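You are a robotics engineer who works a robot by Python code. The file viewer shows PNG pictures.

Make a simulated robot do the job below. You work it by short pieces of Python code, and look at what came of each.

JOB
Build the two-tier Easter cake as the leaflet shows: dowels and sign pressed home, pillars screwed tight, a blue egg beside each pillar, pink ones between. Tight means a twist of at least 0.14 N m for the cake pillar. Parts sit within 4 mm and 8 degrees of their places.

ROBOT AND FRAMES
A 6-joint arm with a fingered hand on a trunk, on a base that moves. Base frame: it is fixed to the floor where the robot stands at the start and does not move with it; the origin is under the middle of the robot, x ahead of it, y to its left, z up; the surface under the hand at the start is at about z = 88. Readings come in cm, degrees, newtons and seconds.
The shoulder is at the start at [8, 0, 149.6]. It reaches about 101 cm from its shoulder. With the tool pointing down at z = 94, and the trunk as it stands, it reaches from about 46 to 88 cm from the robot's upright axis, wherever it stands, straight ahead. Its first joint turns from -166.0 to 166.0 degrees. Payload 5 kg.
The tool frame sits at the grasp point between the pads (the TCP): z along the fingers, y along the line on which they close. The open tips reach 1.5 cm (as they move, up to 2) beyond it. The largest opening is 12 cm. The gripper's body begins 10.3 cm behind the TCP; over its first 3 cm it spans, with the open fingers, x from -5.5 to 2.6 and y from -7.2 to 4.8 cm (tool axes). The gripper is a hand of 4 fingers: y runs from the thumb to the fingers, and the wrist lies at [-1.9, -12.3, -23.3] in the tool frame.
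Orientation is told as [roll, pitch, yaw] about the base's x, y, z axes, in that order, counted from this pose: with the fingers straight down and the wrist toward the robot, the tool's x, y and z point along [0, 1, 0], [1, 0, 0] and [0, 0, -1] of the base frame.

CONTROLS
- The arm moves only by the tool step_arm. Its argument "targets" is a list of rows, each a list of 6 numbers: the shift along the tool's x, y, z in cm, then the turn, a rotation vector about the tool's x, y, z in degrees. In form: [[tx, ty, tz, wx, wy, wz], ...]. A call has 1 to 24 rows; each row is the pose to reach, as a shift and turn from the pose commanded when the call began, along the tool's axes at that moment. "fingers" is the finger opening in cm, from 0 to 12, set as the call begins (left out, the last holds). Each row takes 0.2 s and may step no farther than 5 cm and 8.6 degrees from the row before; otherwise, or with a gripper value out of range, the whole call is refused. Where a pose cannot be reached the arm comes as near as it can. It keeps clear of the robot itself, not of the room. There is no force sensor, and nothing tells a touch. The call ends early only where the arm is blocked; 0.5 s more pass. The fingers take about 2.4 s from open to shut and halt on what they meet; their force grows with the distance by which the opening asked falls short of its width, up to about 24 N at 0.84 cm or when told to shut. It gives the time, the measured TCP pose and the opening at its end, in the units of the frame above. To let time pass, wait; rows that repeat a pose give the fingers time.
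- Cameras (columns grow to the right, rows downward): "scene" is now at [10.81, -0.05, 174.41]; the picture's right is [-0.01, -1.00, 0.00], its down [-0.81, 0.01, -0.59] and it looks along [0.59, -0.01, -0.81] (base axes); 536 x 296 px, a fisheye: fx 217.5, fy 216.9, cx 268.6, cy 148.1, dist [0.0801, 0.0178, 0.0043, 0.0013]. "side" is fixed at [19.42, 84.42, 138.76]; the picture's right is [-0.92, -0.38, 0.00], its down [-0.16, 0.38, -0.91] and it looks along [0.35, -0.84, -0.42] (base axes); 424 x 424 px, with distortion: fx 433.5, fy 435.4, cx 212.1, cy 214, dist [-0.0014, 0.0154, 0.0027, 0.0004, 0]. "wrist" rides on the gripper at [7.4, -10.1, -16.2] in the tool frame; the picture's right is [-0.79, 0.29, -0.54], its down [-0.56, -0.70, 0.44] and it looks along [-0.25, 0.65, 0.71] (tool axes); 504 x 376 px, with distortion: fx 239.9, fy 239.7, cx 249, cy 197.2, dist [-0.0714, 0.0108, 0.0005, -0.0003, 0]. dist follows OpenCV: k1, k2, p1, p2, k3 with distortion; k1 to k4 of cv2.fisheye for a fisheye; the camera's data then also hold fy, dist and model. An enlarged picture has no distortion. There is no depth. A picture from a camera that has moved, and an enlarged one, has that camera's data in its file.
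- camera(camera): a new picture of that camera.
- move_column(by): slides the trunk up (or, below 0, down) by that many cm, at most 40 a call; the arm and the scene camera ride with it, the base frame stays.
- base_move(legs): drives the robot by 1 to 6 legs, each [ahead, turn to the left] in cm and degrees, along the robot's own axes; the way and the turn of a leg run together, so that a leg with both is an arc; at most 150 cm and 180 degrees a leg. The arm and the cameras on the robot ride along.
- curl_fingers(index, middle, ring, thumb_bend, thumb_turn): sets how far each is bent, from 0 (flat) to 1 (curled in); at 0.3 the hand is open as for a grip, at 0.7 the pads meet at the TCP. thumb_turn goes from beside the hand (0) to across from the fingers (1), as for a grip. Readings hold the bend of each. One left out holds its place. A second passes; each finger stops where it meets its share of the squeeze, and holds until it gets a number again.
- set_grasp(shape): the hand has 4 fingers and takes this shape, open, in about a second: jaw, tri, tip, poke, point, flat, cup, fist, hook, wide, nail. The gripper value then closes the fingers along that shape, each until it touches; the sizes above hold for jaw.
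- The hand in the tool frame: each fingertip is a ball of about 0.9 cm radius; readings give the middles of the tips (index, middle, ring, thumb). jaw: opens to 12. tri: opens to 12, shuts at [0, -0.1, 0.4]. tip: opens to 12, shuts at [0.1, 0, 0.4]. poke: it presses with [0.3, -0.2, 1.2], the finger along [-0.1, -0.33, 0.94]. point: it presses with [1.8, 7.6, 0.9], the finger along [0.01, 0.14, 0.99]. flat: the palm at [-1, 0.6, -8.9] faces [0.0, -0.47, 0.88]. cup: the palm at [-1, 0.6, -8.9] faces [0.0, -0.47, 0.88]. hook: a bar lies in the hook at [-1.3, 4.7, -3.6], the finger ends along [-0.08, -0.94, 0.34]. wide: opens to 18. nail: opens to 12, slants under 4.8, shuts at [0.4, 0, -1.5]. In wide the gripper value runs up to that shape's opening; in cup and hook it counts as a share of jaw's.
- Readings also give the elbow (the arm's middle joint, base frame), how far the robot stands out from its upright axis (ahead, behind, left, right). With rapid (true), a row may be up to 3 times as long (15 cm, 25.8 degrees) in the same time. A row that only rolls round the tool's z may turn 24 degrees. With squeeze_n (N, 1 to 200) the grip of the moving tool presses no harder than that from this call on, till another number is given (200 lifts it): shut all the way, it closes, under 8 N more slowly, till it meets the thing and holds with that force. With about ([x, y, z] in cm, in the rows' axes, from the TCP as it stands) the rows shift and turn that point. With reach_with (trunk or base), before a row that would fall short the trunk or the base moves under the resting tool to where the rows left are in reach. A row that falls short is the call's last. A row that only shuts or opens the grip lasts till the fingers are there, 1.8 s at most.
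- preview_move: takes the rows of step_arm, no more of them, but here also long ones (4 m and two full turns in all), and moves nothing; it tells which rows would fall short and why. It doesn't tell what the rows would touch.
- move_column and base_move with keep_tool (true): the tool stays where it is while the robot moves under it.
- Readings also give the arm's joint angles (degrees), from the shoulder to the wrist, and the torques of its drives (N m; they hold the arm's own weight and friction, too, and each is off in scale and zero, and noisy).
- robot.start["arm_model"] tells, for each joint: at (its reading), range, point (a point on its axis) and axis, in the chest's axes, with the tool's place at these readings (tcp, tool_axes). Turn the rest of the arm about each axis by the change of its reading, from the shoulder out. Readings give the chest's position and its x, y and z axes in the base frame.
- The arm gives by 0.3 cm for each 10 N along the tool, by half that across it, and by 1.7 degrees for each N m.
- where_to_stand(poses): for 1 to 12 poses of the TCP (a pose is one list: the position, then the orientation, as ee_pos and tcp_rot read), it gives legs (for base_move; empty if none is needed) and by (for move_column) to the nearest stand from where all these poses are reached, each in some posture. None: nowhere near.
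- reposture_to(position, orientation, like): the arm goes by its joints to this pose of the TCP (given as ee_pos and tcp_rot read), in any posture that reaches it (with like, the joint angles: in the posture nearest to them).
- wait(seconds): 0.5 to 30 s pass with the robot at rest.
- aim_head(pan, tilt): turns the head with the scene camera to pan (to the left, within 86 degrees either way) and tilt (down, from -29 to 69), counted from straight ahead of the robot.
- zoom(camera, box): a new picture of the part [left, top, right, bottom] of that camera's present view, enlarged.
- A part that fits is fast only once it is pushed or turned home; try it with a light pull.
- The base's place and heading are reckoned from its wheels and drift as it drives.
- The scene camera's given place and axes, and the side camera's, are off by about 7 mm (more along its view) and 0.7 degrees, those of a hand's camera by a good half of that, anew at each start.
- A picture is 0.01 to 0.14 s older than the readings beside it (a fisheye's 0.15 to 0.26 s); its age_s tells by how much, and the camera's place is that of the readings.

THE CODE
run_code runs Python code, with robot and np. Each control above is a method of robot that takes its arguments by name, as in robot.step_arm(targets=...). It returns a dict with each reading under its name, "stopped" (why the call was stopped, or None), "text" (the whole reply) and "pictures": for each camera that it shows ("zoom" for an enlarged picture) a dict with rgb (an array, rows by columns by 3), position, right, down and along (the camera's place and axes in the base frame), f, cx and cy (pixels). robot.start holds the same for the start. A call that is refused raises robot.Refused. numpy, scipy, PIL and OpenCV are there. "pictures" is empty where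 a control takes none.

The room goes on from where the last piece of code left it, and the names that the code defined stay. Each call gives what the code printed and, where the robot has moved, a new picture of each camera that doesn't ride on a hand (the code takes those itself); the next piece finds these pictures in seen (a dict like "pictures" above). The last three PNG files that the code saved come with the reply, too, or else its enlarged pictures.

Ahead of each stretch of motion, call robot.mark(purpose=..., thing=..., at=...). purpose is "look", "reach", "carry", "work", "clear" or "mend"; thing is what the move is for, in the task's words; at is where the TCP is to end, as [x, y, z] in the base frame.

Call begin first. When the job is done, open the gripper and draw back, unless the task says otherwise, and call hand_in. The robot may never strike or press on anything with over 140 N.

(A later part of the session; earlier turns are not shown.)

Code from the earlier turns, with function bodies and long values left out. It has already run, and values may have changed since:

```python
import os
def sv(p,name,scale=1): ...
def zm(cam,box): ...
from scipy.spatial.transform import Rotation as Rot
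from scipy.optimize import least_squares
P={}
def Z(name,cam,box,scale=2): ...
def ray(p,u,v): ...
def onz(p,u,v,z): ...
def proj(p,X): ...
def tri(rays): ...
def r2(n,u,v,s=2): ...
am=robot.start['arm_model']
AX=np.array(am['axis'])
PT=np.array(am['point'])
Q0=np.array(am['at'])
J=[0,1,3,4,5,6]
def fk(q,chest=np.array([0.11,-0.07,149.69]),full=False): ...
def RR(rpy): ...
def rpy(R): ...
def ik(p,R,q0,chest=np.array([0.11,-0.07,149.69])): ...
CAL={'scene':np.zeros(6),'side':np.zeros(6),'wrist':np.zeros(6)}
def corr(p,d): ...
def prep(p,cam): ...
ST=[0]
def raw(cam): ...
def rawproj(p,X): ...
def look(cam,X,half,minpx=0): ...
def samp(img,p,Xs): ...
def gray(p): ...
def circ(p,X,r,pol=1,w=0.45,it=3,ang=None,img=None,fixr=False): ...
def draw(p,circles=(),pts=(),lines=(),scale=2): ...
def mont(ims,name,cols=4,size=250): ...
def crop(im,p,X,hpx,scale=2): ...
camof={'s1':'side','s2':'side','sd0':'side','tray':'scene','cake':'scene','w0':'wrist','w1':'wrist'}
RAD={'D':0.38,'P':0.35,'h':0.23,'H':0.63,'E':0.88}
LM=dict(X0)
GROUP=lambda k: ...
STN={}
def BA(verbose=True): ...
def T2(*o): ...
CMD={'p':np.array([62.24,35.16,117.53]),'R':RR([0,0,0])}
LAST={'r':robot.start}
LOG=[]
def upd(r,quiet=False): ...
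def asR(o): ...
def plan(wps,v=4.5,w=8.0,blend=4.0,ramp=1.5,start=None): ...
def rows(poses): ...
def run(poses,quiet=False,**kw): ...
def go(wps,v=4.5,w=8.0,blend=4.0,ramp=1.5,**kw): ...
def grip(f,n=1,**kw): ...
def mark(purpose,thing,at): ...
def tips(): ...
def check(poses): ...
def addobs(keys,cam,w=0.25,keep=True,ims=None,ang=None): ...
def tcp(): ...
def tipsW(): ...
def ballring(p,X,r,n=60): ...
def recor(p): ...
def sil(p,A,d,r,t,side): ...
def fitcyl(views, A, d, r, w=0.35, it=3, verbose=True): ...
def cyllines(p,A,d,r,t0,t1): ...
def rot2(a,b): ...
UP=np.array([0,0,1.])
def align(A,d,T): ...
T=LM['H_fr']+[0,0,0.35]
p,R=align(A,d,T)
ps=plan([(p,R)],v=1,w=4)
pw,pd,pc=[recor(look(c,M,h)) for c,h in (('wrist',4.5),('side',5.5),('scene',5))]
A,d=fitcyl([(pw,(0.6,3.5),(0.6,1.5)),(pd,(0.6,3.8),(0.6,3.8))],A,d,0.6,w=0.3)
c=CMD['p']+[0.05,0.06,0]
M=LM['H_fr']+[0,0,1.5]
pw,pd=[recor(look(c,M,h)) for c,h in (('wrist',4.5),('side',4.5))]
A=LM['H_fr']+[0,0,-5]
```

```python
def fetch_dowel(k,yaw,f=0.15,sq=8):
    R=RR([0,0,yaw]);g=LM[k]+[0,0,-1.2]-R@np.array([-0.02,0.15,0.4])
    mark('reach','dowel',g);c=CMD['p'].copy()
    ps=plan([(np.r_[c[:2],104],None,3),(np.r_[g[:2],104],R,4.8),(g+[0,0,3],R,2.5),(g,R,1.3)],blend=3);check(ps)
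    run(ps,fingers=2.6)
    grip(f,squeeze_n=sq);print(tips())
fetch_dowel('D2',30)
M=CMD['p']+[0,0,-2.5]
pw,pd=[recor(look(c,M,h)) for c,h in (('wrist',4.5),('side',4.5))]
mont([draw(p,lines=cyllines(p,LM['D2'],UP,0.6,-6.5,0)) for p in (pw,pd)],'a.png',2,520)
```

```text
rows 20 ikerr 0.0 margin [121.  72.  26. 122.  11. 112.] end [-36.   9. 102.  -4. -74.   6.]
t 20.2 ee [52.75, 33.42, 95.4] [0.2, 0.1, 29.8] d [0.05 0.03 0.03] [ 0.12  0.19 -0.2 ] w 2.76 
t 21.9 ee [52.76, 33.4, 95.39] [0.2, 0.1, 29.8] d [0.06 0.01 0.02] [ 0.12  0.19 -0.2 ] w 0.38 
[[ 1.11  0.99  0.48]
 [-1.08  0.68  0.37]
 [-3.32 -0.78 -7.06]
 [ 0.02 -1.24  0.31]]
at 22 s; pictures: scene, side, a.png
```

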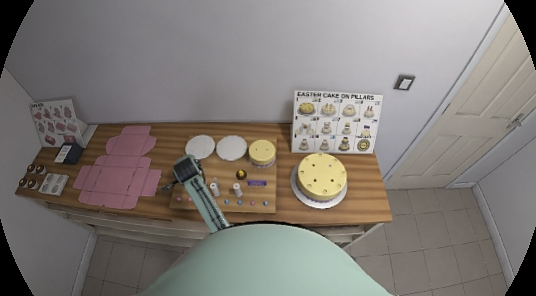

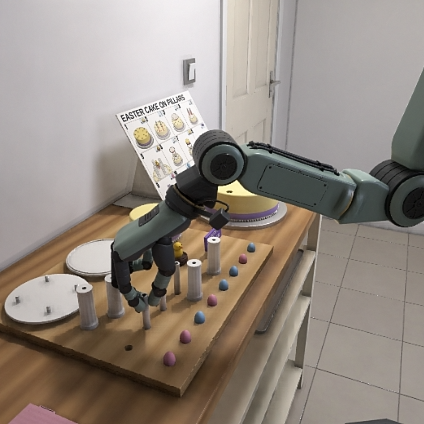

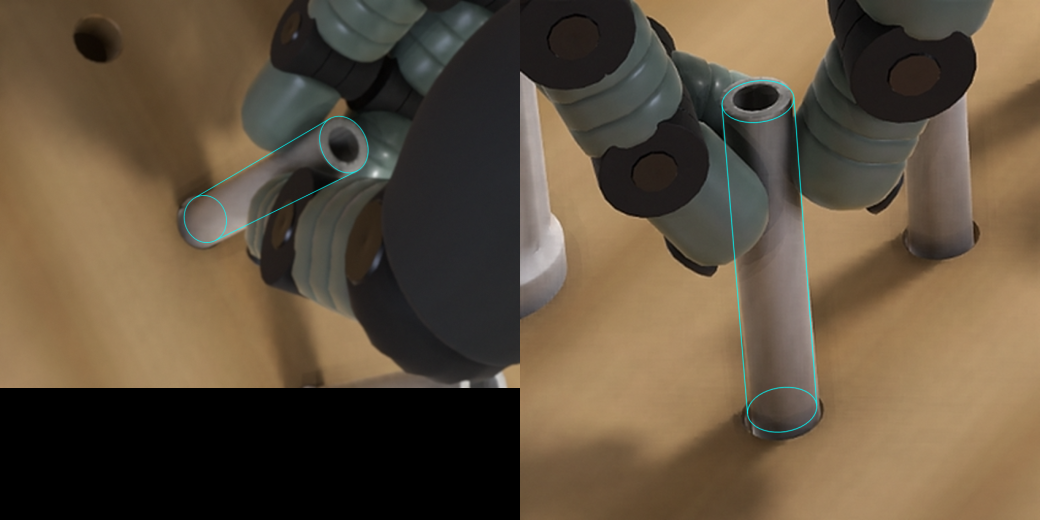

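```python
def carry_dowel(h,yaw=30):
    R=RR([0,0,yaw]);tgt=LM[h]+[0,0,1.0]-R@np.array([0.05,0.15,7.0])
    mark('carry','dowel',tgt-[0,0,5.5]);c=CMD['p'].copy()
    ps=plan([(c+[0,0,2],None,1.5),(c+[0,0,12],None,4),(tgt+[0,0,2.8],R,4.5),(tgt,R,2)],blend=4);check(ps)
    run(ps);print(tips())
    M=LM[h]+[0,0,4.5]
    V=[look(c,M,hh) for c,hh in (('wrist',4.5),('side',5.5),('scene',5))]
    sv(draw(V[0],[(LM[h],0.64)]),'a.png');sv(draw(V[1],[(LM[h],0.64)]),'b.png')
    return V
V=carry_dowel('H_nr')
```

```text
rows 20 ikerr 0.0 margin [119.  71.  18. 126.   4. 114.] end [  45.   20.  103.   38. -108.  -58.]
t 26.4 ee [51.55, -26.39, 104.55] [0.1, 0.0, 30.0] d [ 0.06 -0.18  0.03] [0.09 0.05 0.  ] w 0.12 
[[ 1.12  0.94  0.5 ]
 [-0.99  0.57  0.36]
 [-3.3  -0.49 -7.79]
 [-0.02 -1.17  0.29]]
at 26 s; pictures: scene, side, a.png, b.png
```

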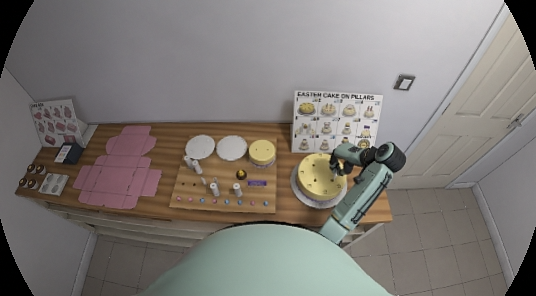

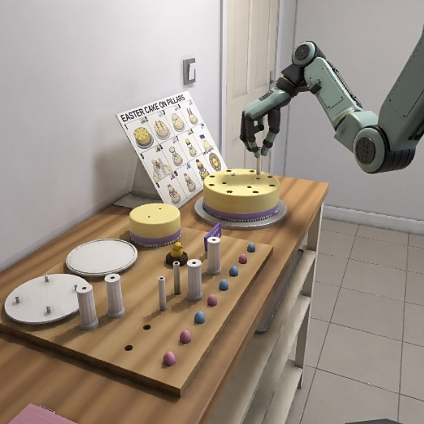

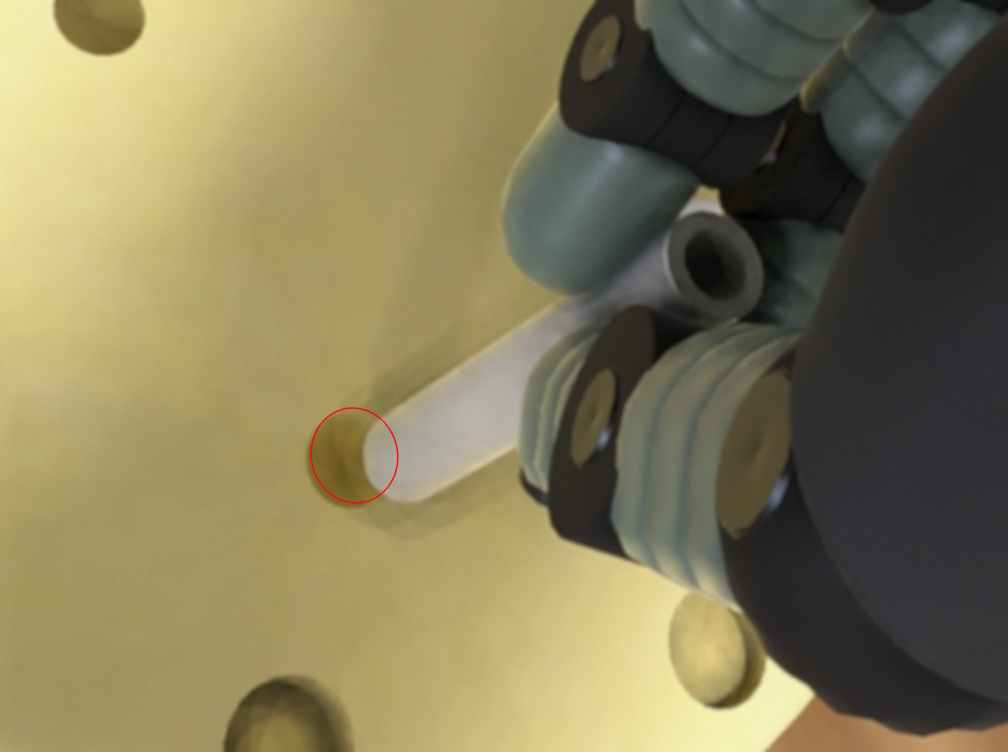

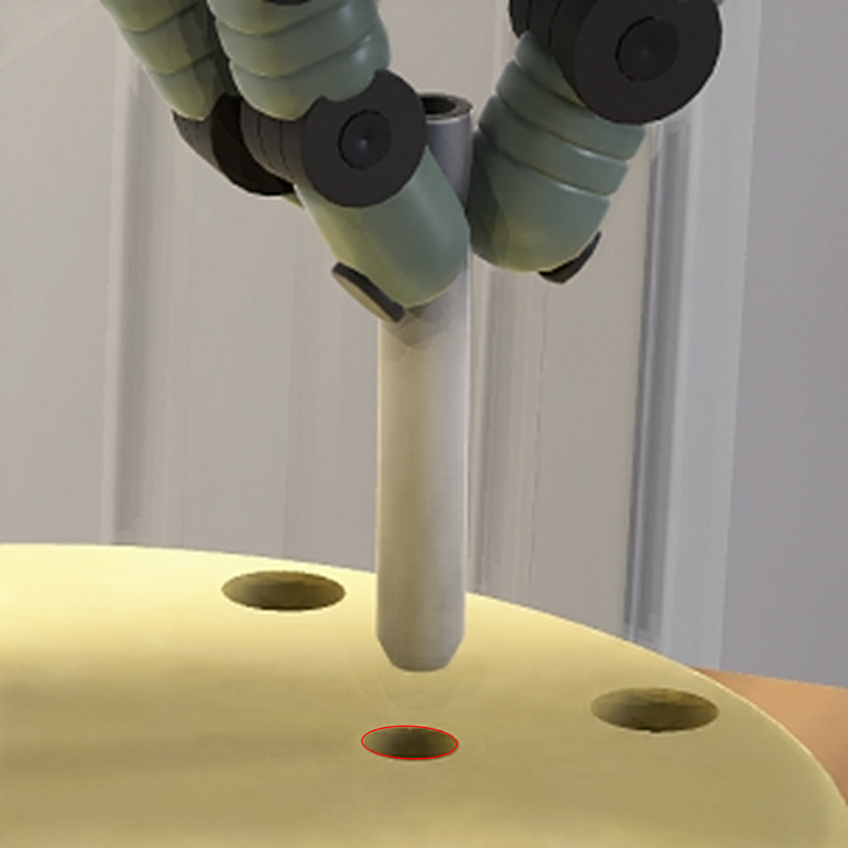

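```python
def fixst(cam,keys,w=0.25):
    O=[]
    for k in keys:
        p=look(cam,LM[k],2,minpx={'scene':40,'side':32,'wrist':30}[cam])
        if p is None: continue
        uv=proj(p,LM[k])
        if not(20<uv[0]<p['rgb'].shape[1]-20 and 20<uv[1]<p['rgb'].shape[0]-20): continue
        X,r,e=circ(p,LM[k],RAD[k[0]],w=w)
        if e<0.012 and abs(r-RAD[k[0]])<0.025: O.append((k,p,proj(p,X)))
    def f(x):
        r=[x/np.array([.07,.07,.07,.08,.08,.08])]
        for k,p,uv in O: r.append((proj(corr(p,CAL[cam]+x),LM[k])-uv)/p['f']*np.linalg.norm(LM[k]-p['position'])/0.01)
        return np.concatenate(r)
    s=least_squares(f,np.zeros(6),loss='soft_l1');STN[(cam,ST[0])]=s.x
    print(cam,'station',[o[0] for o in O],s.x,'maxres',(np.abs(s.fun[6:]).max()*0.01).round(3) if O else None)
    return O
CK=['H_fr','H_fl','H_nl','H_nr','E_f','E_fl','E_l','E_nl','E_n','E_nr','E_r','E_fr']
def meas_dowel(h,V,keys):
    fixst('wrist',keys);fixst('scene',keys)
    V=[recor(p) for p in V]
    p,R=tcp();A=p+R@np.array([0.05,0.15,7.0])
    A,d=fitcyl([(V[0],(0.7,3.5),(0.7,1.8)),(V[1],(0.7,3.8),(0.7,3.8))],A,-R[:,2],0.6,w=0.5,it=4)
    mont([draw(p,[(LM[h],0.64)],lines=cyllines(p,A,d,0.6,0,7.85)) for p in V],'a.png',3,340);print(LM[h])
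    return A,d
A,d=meas_dowel('H_nr',V,['H_fl','H_nl','E_fl','E_l','E_nl','E_n','E_nr','E_r'])
```

```text
wrist station ['H_fl', 'H_nl', 'E_fl', 'E_l', 'E_nl', 'E_n', 'E_nr', 'E_r'] [ 0.05 -0.07 -0.06  0.07 -0.   -0.07] maxres 0.014
scene station ['H_fl', 'H_nl', 'E_fl', 'E_l', 'E_nl', 'E_n', 'E_nr'] [-0.02 -0.    0.01  0.01 -0.02  0.01] maxres 0.015
axis [ 51.57 -26.4   97.55] tilt deg [1.47 2.11] res [ 0.   -0.   -0.03 -0.01] 0.004
[ 51.6  -26.09  96.52]
at 26 s; pictures: a.png
```

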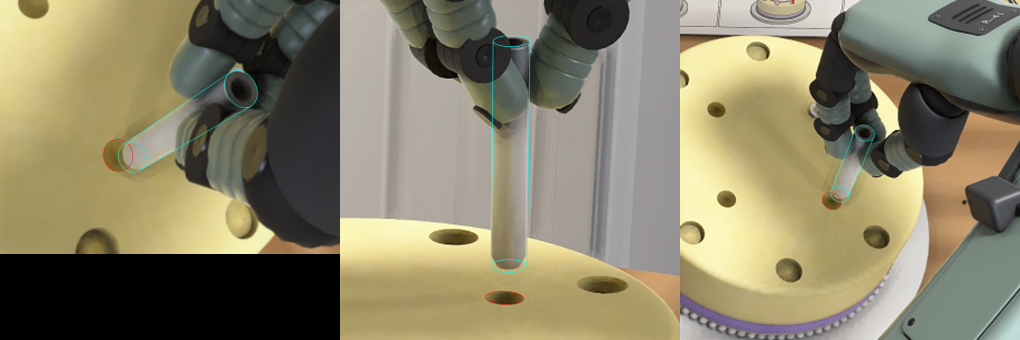

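```python
def insert_dowel(h,A,d):
    p,R=align(A,d,LM[h]+[0,0,0.35])
    mark('work','dowel',p-[0,0,5])
    ps=plan([(p,R,0.6),(p-[0,0,0.8],R,0.6),(p-[0,0,5.0],R,1.3)],w=3,blend=0.15,ramp=1);check(ps)
    run(ps);print(tips())
    M=LM[h]+[0,0,1.5]
    V=[recor(look(c,M,hh)) for c,hh in (('wrist',4.5),('side',4.5))]
    mont([draw(p,[(LM[h],0.64)],lines=cyllines(p,LM[h],UP,0.6,0,3.2)) for p in V],'a.png',2,400)
insert_dowel('H_nr',A,d)
```

```text
rows 7 ikerr 0.0 margin [118.  83.  44. 124.   8. 108.] end [  46.   17.   97.   39. -101.  -64.]
t 28.2 ee [51.33, -26.22, 98.82] [1.0, -2.1, 30.0] d [-0.01 -0.07 -0.02] [-0.2   0.15  0.02] w 0.02 
[[ 1.12  0.94  0.5 ]
 [-1.19  0.62  0.47]
 [-3.3  -0.49 -7.79]
 [ 0.12 -1.08  0.32]]
at 28 s; pictures: scene, side, a.png
```

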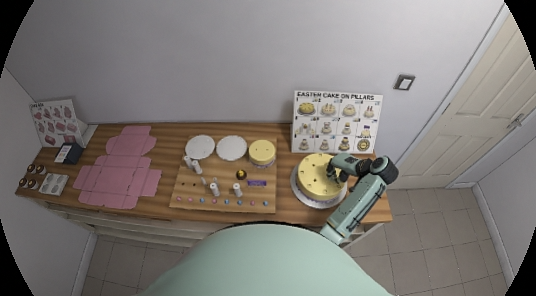

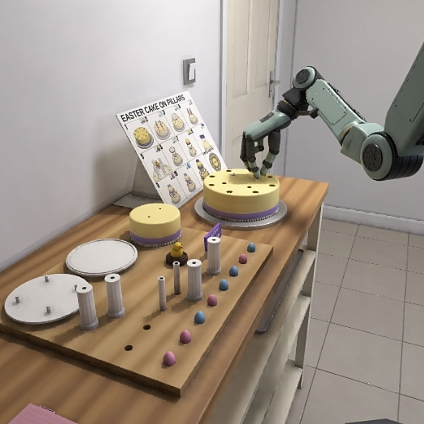

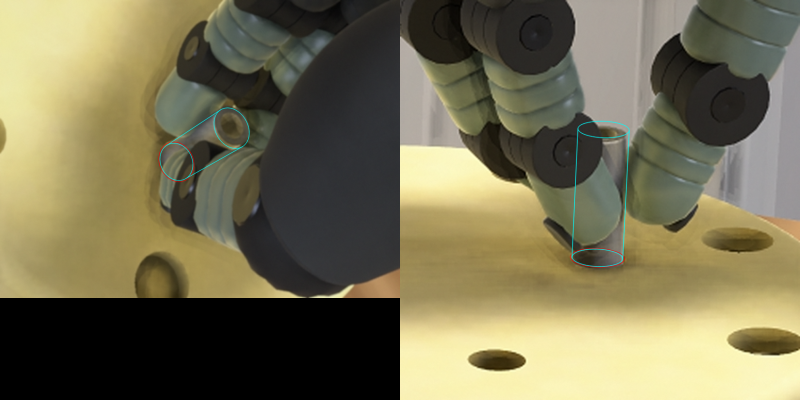

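```python
mark('clear','dowel',CMD['p']+[0,0,5]);grip(2.6)
fetch_dowel('D3',30)
t=tips();assert 1.7<(t[0,1]+t[1,1])/2-t[3,1]<2.5
V=carry_dowel('H_fl');os.remove('a.png');os.remove('b.png')
A,d=meas_dowel('H_fl',V,['H_nl','E_fl','E_l','E_nl','E_n','E_nr','E_f'])
```

```text
t 29.7 ee [51.32, -26.23, 98.84] [1.0, -2.1, 30.0] d [-0.02 -0.08 -0.  ] [-0.2   0.15  0.02] w 2.62 
rows 19 ikerr 0.0 margin [118.  68.  21. 124.   9. 109.] end [-30.   5. 107.   0. -75.  -0.]
t 33.9 ee [52.66, 27.84, 95.33] [-0.2, -0.1, 30.0] d [ 0.12 -0.05 -0.04] [-0.12 -0.19 -0.  ] w 2.61 
t 35.6 ee [52.65, 27.83, 95.35] [-0.2, -0.2, 30.0] d [ 0.11 -0.06 -0.02] [-0.07 -0.27 -0.  ] w 0.35 
[[ 1.14  1.1   0.56]
 [-1.12  0.65  0.38]
 [-3.25 -0.8  -7.18]
 [ 0.01 -0.98  0.36]]
rows 17 ikerr 0.0 margin [131.  71.  22. 130.  10. 122.] end [  33.   21.  101.   33. -101.  -50.]
t 39.5 ee [58.87, -19.32, 104.55] [0.0, -0.1, 29.9] d [-0.01 -0.16  0.02] [ 0.05 -0.09 -0.1 ] w 0.24 
[[ 1.07  1.13  0.45]
 [-1.09  0.7   0.4 ]
 [-3.37 -0.49 -7.64]
 [ 0.01 -0.98  0.36]]
wrist station ['H_nl', 'E_fl', 'E_l', 'E_nl', 'E_n'] [ 0.04 -0.    0.1  -0.05  0.03  0.02] maxres 0.012
scene station ['H_nl', 'E_fl', 'E_l', 'E_nl'] [-0.01 -0.   -0.03  0.   -0.02 -0.02] maxres 0.008
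axis [ 58.71 -19.36  97.55] tilt deg [3.67 3.74] res [ 0.   -0.   -0.   -0.02] 0.004
[ 58.98 -19.04  96.53]
at 40 s; pictures: scene, side, a.png
```

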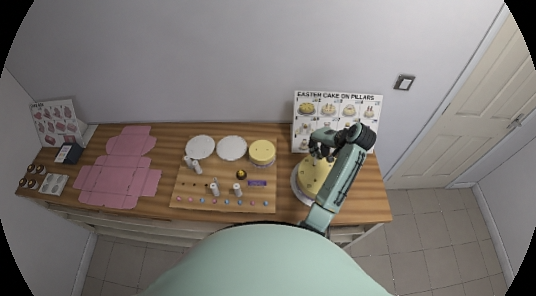

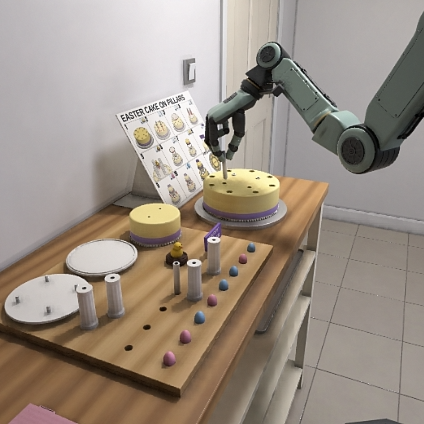

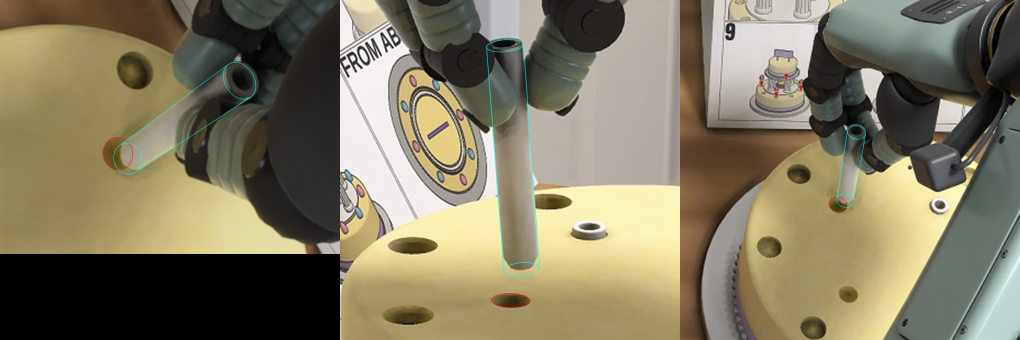

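```python
insert_dowel('H_fl',A,d)
```

```text
rows 8 ikerr 0.0 margin [128.  83.  47. 125.  15. 115.] end [ 36.  17.  94.  38. -92. -57.]
t 41.6 ee [58.69, -19.3, 98.71] [1.3, -4.8, 29.9] d [-0.01 -0.   -0.14] [-0.22  0.16 -0.05] w 0.2 
[[ 1.19  1.03  0.51]
 [-1.06  0.74  0.38]
 [-3.32 -0.68 -7.71]
 [ 0.1  -0.97  0.33]]
at 42 s; pictures: scene, side, a.png
```

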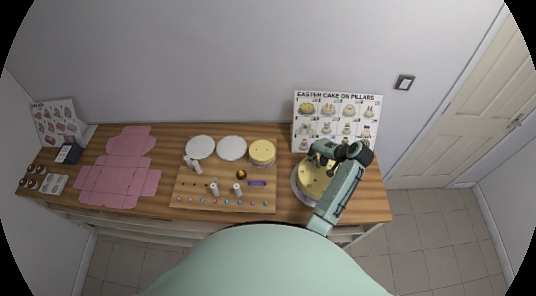

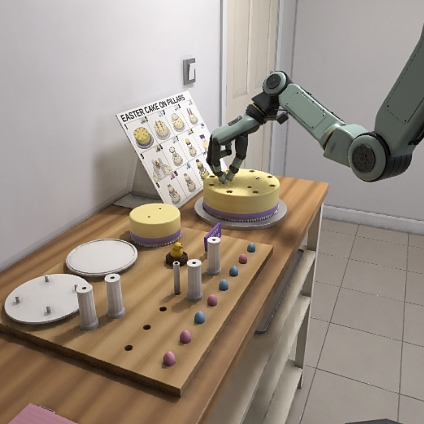

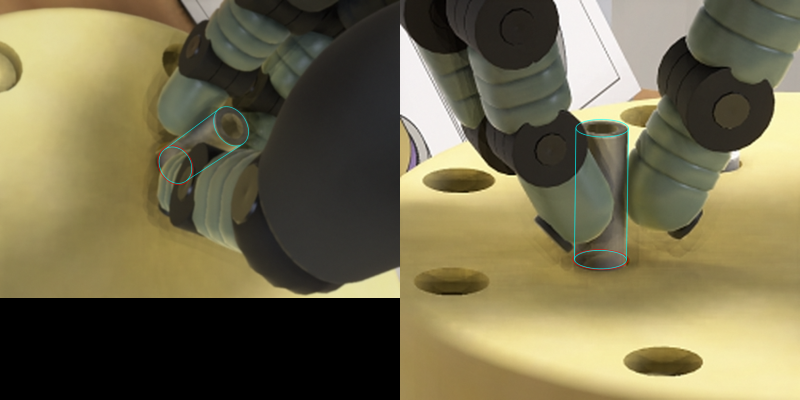

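```python
mark('clear','dowel',CMD['p']+[0,0,5]);grip(2.6)
fetch_dowel('D4',70)
t=tips();assert 1.7<(t[0,1]+t[1,1])/2-t[3,1]<2.5
V=carry_dowel('H_nl',yaw=25);os.remove('a.png');os.remove('b.png')
A,d=meas_dowel('H_nl',V,['E_fl','E_l','E_nl','E_n','E_nr','E_f'])
```

```text
t 43.0 ee [58.71, -19.34, 98.76] [1.1, -4.9, 29.8] d [ 0.01 -0.04 -0.09] [-0.34 -0.02 -0.16] w 2.66 
rows 16 ikerr 0.0 margin [128.  75.  32. 125.  13. 116.] end [-13.   9. 102.  30. -89. -51.]
t 46.6 ee [52.61, 22.16, 95.25] [0.2, 0.0, 69.9] d [ 0.15 -0.16 -0.12] [ 0.07  0.19 -0.1 ] w 2.61 
t 48.5 ee [52.6, 22.14, 95.26] [0.3, 0.0, 69.7] d [ 0.14 -0.18 -0.11] [ 0.1   0.28 -0.3 ] w 0.3 
[[ 1.2   0.8   0.52]
 [-1.18  0.61  0.34]
 [-3.28 -0.87 -7.27]
 [ 0.   -1.05  0.26]]
rows 16 ikerr 0.0 margin [126.  75.  24. 129.   5. 121.] end [  38.   13.  114.   34. -105.  -48.]
t 52.2 ee [51.62, -19.05, 104.53] [-0.1, 0.2, 24.8] d [-0.04 -0.06  0.01] [-0.17  0.14 -0.2 ] w 0.1 
[[ 1.18  1.04  0.46]
 [-1.22  0.56  0.38]
 [-3.3  -0.6  -7.85]
 [ 0.   -0.96  0.33]]
wrist station ['E_l', 'E_nl', 'E_n', 'E_nr'] [ 0.05 -0.    0.07  0.03  0.   -0.05] maxres 0.005
scene station ['E_fl', 'E_l', 'E_nl', 'E_n'] [-0.01 -0.01 -0.01  0.01 -0.03 -0.  ] maxres 0.007
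axis [ 52.16 -19.08  97.53] tilt deg [-1.46  1.33] res [-0.   -0.   -0.01 -0.02] 0.004
[ 51.77 -18.88  96.52]
at 52 s; pictures: scene, side, a.png
```

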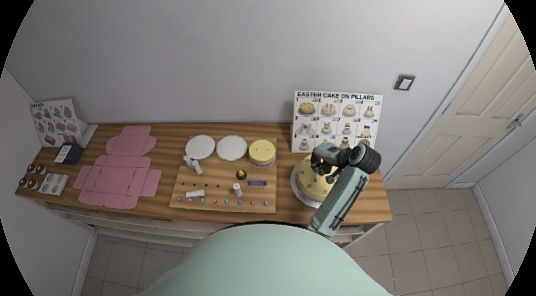

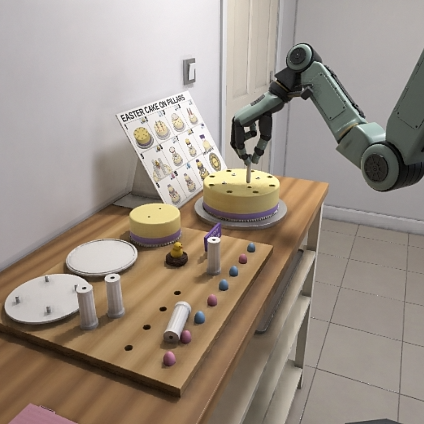

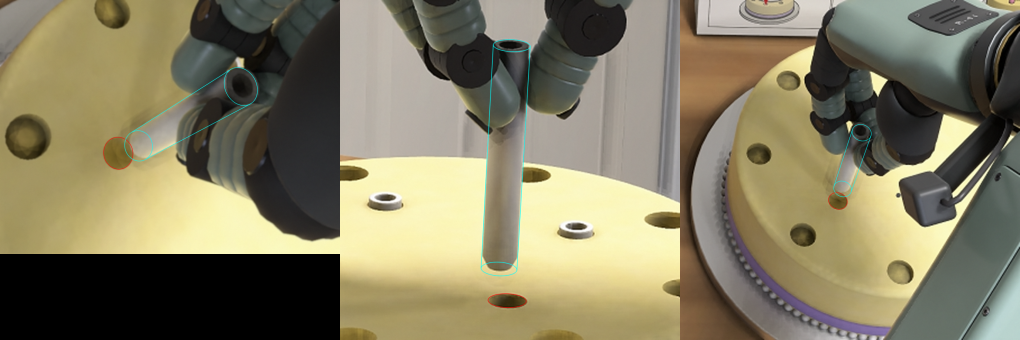

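```python
insert_dowel('H_nl',A,d)
sv(look('scene',[47,28,91],11),'b.png',2)
sv(look('side',[47,28,91],9),'c.png',2)
```

```text
rows 7 ikerr 0.0 margin [126.  76.  34. 130.  10. 120.] end [ 38.  10. 107.  33. -99. -52.]
t 54.0 ee [51.33, -18.98, 98.95] [2.1, 0.9, 24.8] d [-0.12 -0.03  0.07] [ 0.19  0.24 -0.22] w 0.1 
[[ 1.18  1.04  0.46]
 [-1.16  0.55  0.29]
 [-3.3  -0.6  -7.85]
 [ 0.   -0.96  0.33]]
at 54 s; pictures: scene, side, a.png, b.png, c.png
```

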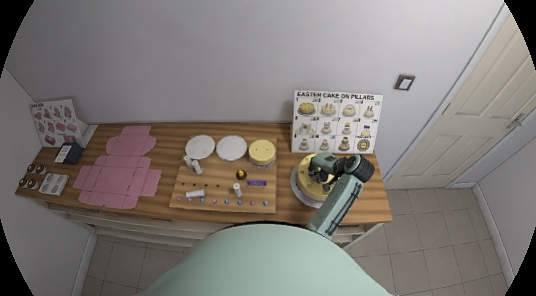

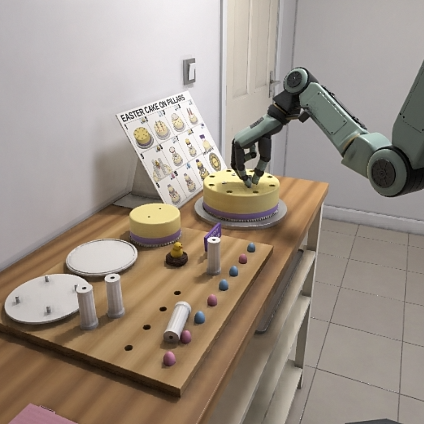

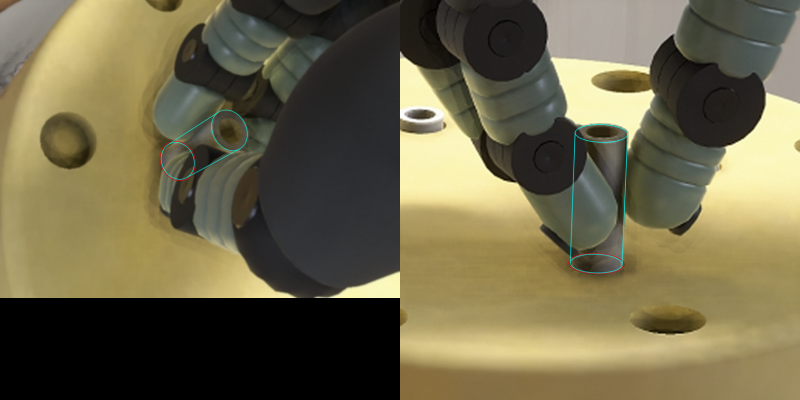

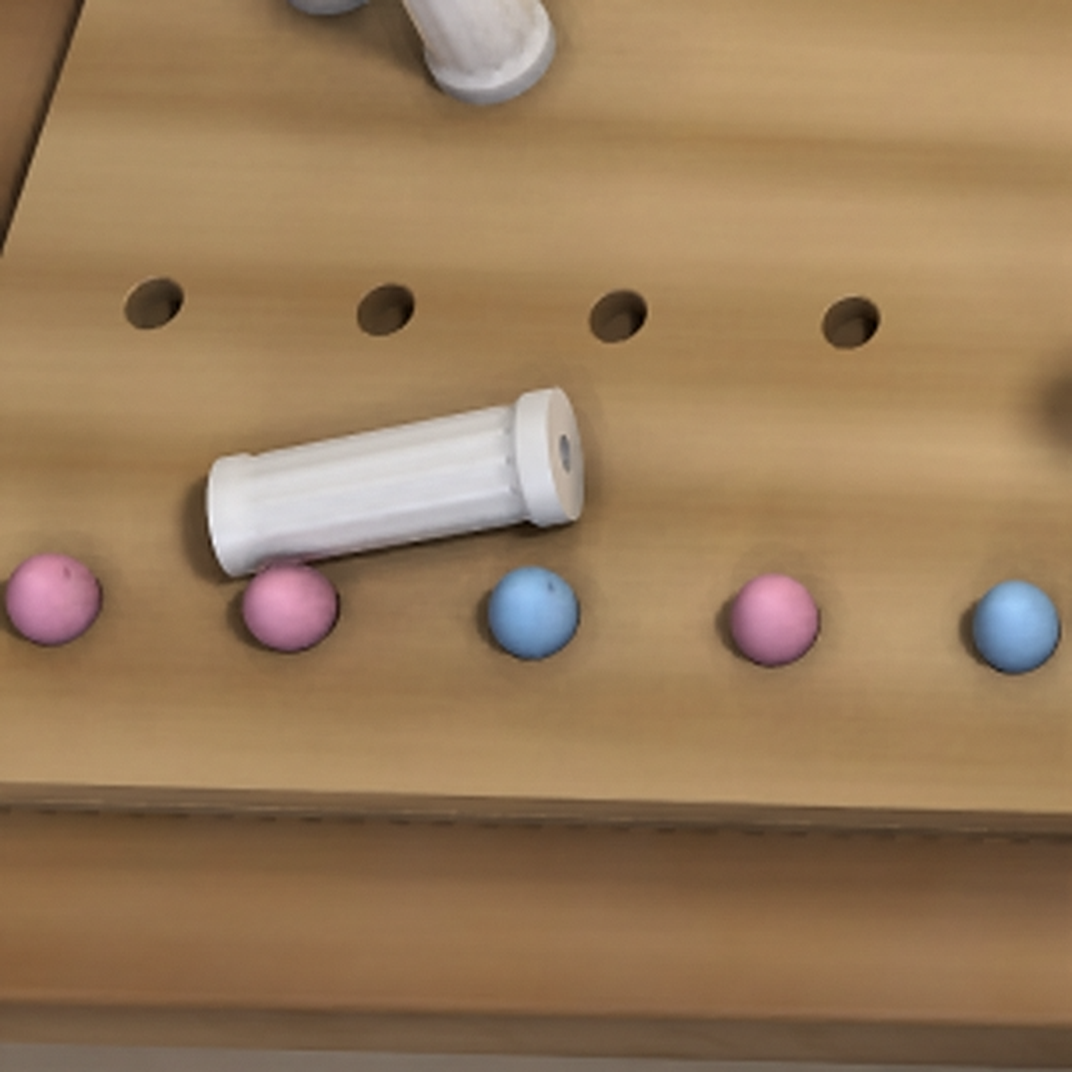

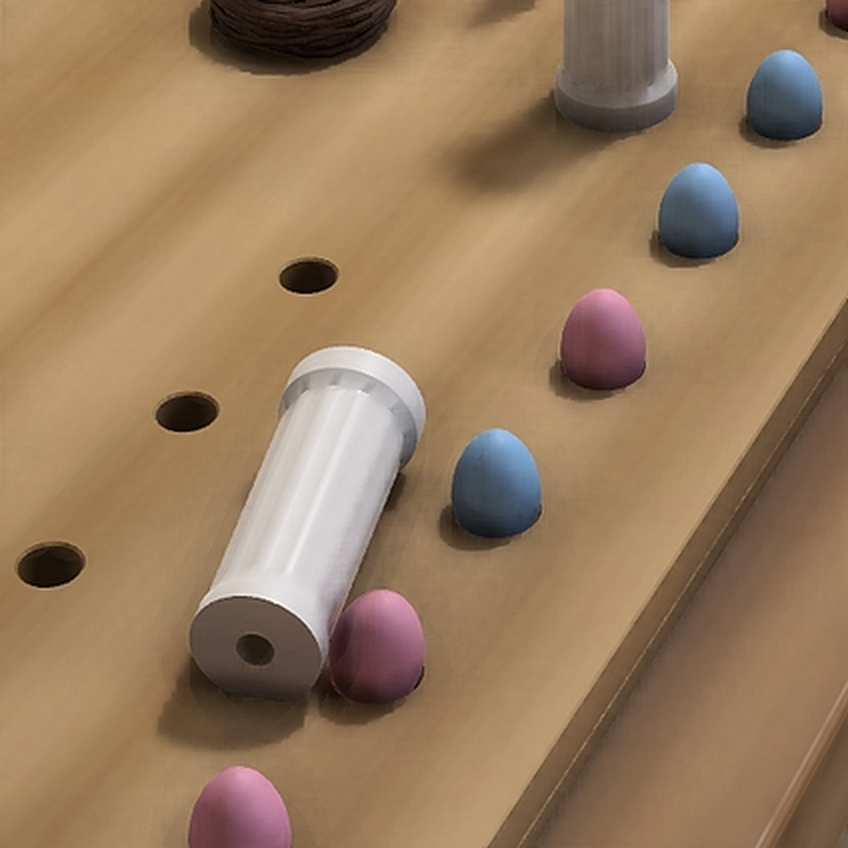

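```python
mark('clear','dowel',CMD['p']+[0,0,2.5]);grip(2.6)
go([(np.r_[LM['H_nl'][:2],101],[0,0,25])],v=2)
mark('reach','dowel',LM['H_nl']+[0,0,1.2])
r=upd(robot.set_grasp(shape='poke'));print(tips(),r['bend'])
sv(look('side',LM['H_nl']+[2,-3,4],9),'a.png',2)
sv(look('wrist',LM['H_nl']+[0,0,1.5],6),'b.png',1.5)
```

```text
t 55.1 ee [51.35, -18.99, 98.97] [2.0, 1.0, 24.8] d [-0.1  -0.04  0.09] [ 0.06  0.29 -0.21] w 2.57 
t 56.2 ee [51.83, -19.03, 101.02] [0.1, -0.2, 24.8] d [ 0.06 -0.15  0.02] [ 0.17 -0.14 -0.2 ] w 2.59 
t 57.8 ee [51.8, -19.04, 101.01] [0.1, -0.3, 24.8] d [ 0.03 -0.16  0.01] [ 0.22 -0.23 -0.2 ] w 0.0 
[[ 0.32  0.49  0.51]
 [-1.21 -0.42 -4.9 ]
 [-3.25 -0.78 -6.2 ]
 [ 1.35 -0.31 -4.38]] [0.67, 0.9, 0.93, 1.0, 0.94]
at 58 s; pictures: scene, side, a.png, b.png
```

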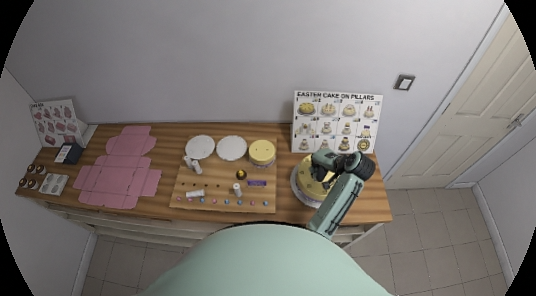

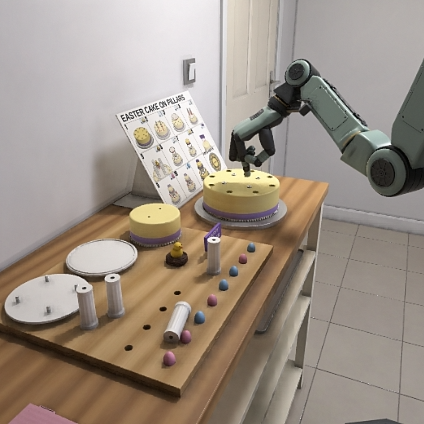

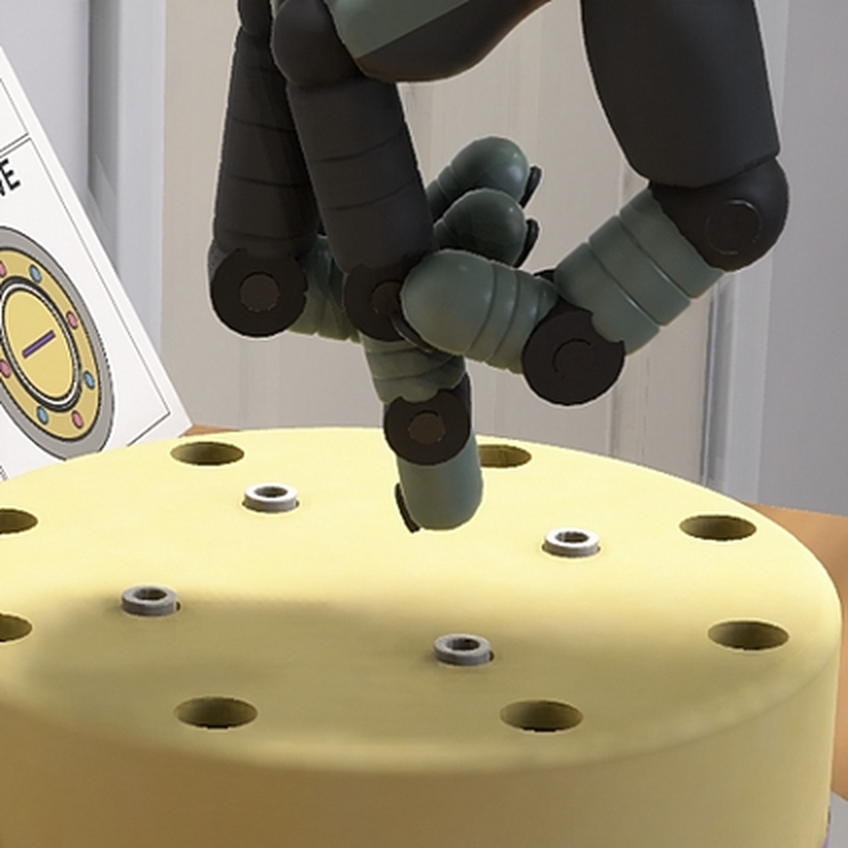

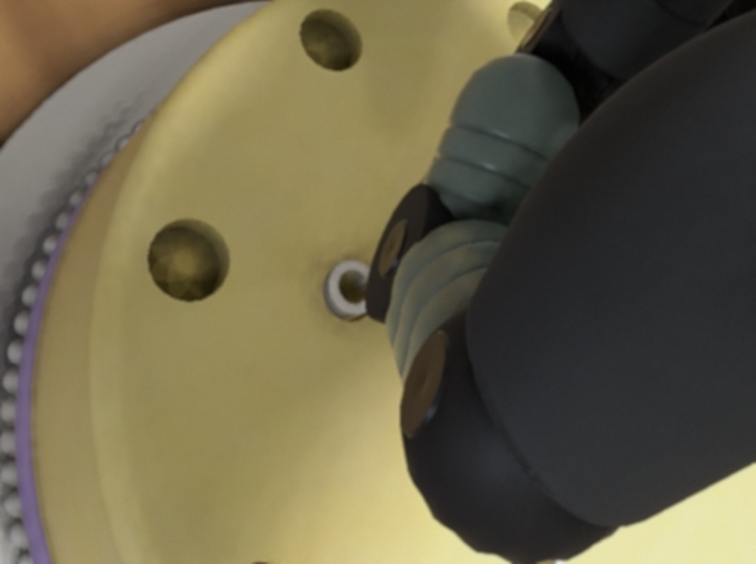

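```python
def tilt(R,x=0,y=0): return R@Rot.from_rotvec(np.radians([x,y,0])).as_matrix()
Rp=tilt(RR([0,0,15]),-15);FT=np.array([0.32,0.45,0.51])
def pk(h,z): return np.r_[LM[h][:2],z]-Rp@FT+[0,0.06,0]
mark('work','dowel',pk('H_nl',96.9))
ps=plan([(pk('H_nl',98.4),Rp,1.5),(pk('H_nl',96.9),Rp,0.4)],blend=0.4,ramp=1,w=6);check(ps)
run(ps);print(tips()[0],tipsW()[0],LAST['r']['joint torques'],LOG[-2][4])
sv(look('side',LM['H_nl']+[0,0,1],3),'a.png',2)
```

```text
rows 8 ikerr 0.0 margin [120.  66.  35. 121.  18. 117.] end [ 44.  -0. 110.  43. -80. -55.]
t 59.7 ee [51.41, -19.38, 98.21] [-0.2, -15.9, 15.1] d [ 0.1  -0.11  0.93] [ 0.05 -0.92  0.05] w 0.0 
[0.38 0.11 0.34] [ 51.5  -18.96  97.91] [1.55, 6.65, 0.49, 2.72, -1.96, 0.15, -0.58] [-0.09, 17.08, 1.01, 8.95, 1.01, 0.69, -0.01]
at 60 s; pictures: scene, side, a.png
```

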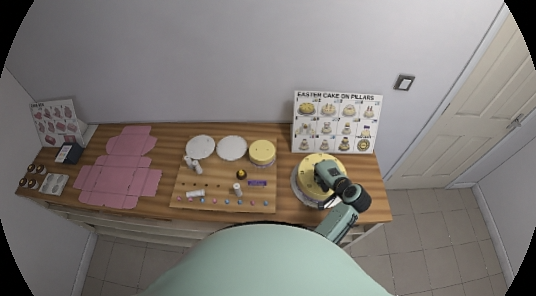

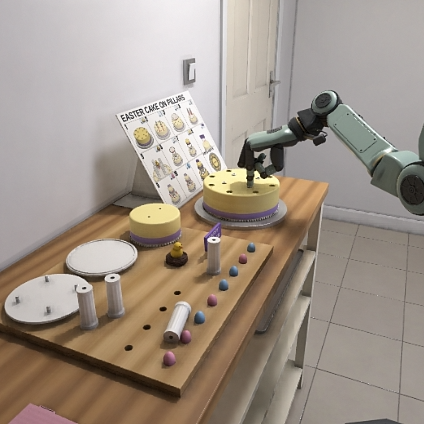

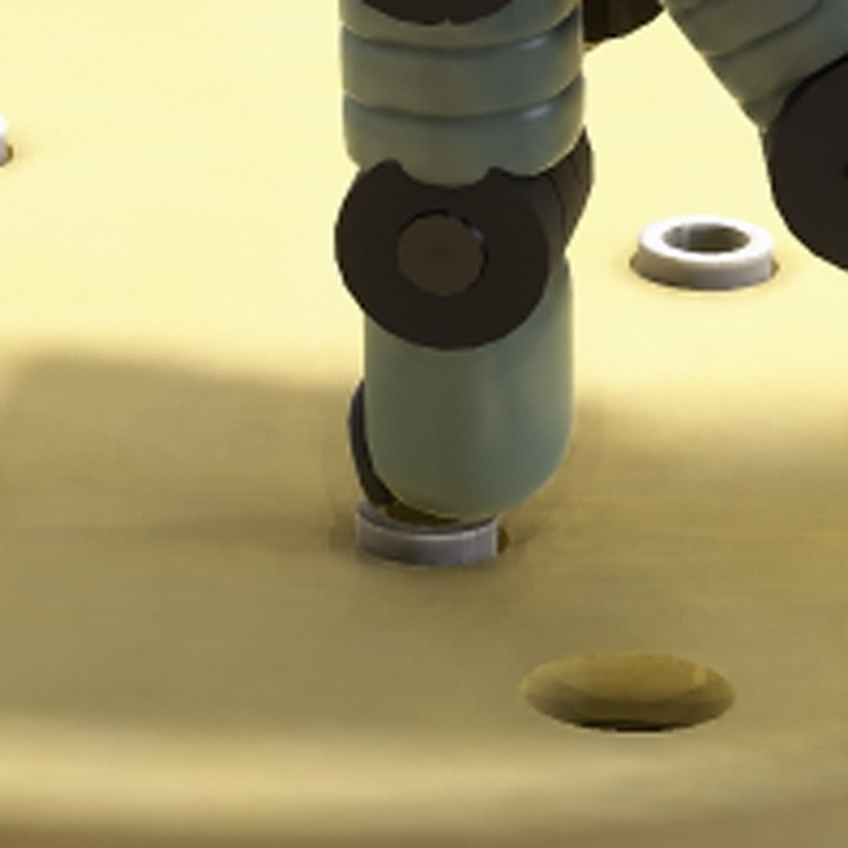

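```python
def links(q):
    R=np.eye(3);t=np.zeros(3);out=[]
    for j in J:
        a=AX[j]/np.linalg.norm(AX[j]);pt=R@PT[j]+t;ax=R@a
        Rj=Rot.from_rotvec(a*np.radians(q[j]-Q0[j])).as_matrix();t=R@(PT[j]-Rj@PT[j])+t;R=R@Rj
        out.append((pt/100,ax,R.copy()))
    return out,(R@np.array(am['tcp'])+t)/100
def greg(q):
    L,_=links(q);Y=np.zeros((6,24))
    for i in range(6):
        for j in range(i+1):
            pt,ax,_=L[j]
            Y[j,4*i]=ax@np.cross(L[i][0]-pt,UP)
            for c in range(3): Y[j,4*i+1+c]=ax@np.cross(L[i][2][:,c],UP)
    return Y
free=[l for l in LOG[:-1]]
Y=np.vstack([np.hstack([greg(np.array(l[3])),np.eye(6)]) for l in free]);tau=np.concatenate([np.array(l[4])[J] for l in free])
GW=np.linalg.solve(Y.T@Y+1e-3*np.eye(30),Y.T@tau);GS=(Y@GW-tau).reshape(-1,6).std(0);print('res',GS)
def force(l=None):
    l=l or LOG[-1];q=np.array(l[3]);dt=np.array(l[4])[J]-np.hstack([greg(q),np.eye(6)])@GW
    L,p=links(q);Jv=np.array([np.cross(ax,p-pt) for pt,ax,_ in L])
    F=np.linalg.lstsq(Jv/GS[:,None],-dt/GS,rcond=None)[0]
    return F,dt
print(force())
for l in LOG[-8:]: print(l[0],l[1],force(l)[0])
```

```text
res [0.36 0.3  0.31 0.07 0.09 0.05]
(array([-2.75,  3.73, 18.47]), array([ 1.78, -5.96, -7.43, -3.22, -0.63, -0.54]))
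46.6 [ 0.15 -0.16 -0.12] [ 0.   -0.3   0.27]
48.5 [ 0.14 -0.18 -0.11] [ 0.36  0.43 -0.34]
52.2 [-0.04 -0.06  0.01] [-0.09  0.38 -0.15]
54.0 [-0.12 -0.03  0.07] [-0.38  0.02  0.54]
55.1 [-0.1  -0.04  0.09] [ 0.1   0.07 -0.16]
56.2 [ 0.06 -0.15  0.02] [ 0.37 -0.47 -0.16]
57.8 [ 0.03 -0.16  0.01] [ 0.19  0.23 -0.24]
59.7 [ 0.1  -0.11  0.93] [-2.75  3.73 18.47]
at 60 s; pictures: none, as the robot has not moved
```

```python
for i in range(3):
    run([(CMD['p']+[0.08,0.02,-0.35],CMD['R'])],quiet=True);F=force()[0];print(LOG[-1][1],tips()[0],tipsW()[0],F)
    if tipsW()[0][2]<97.68 or F[2]>40: break
sv(look('side',LM['H_nl']+[0,0,1],3),'a.png',2)
```

```text
[ 0.06 -0.12  1.27] [0.38 0.   0.48] [ 51.48 -18.97  97.74] [-4.65  2.34 25.62]
[ 0.02 -0.14  1.43] [ 0.49 -0.07  0.36] [ 51.4  -18.89  97.64] [-4.06  3.9  30.16]
at 61 s; pictures: scene, side, a.png
```

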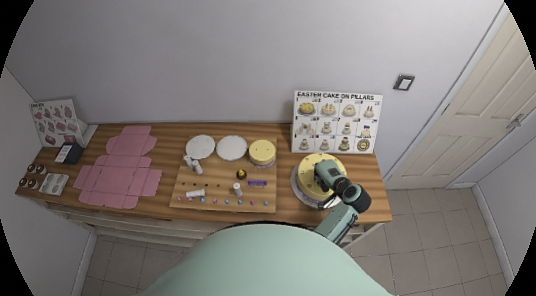

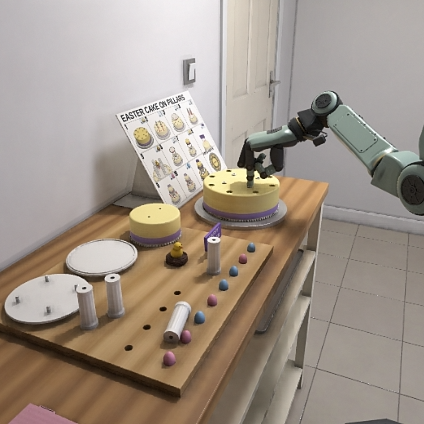

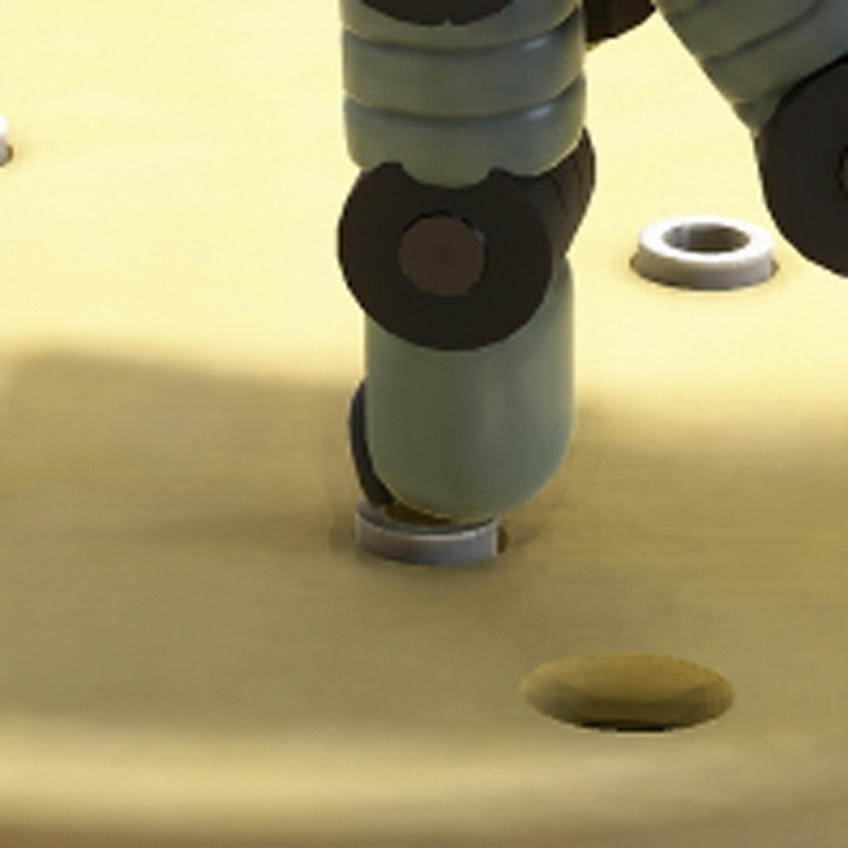

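```python
for n in camof: P[n]=recor(P[n])
print('tray corner nr',T2(('tray',948,869,2),('s2',893,541,2.4)))
CC=np.mean([LM[k] for k in CK[:4]],0);print('centre',CC)
p=look('side',CC+[-3,11,-5],6);
sv(draw(p,[([*CC[:2],89.0],13.5),([*CC[:2],88.0],13.5,(0,0,255)),([*CC[:2],89.0],11.0,(0,255,0))]),'a.png')
sv(zm('scene',[338,103,362,123]),'b.png',1.5)
sv(zm('side',[138,95,188,145]),'c.png',2)
```

```text
tray corner nr (array([40.36, -2.69, 89.59]), [np.float64(0.07880012896883812), np.float64(0.07880012896883835)])
centre [ 55.29 -22.57  96.52]
at 61 s; pictures: a.png, b.png, c.png
```

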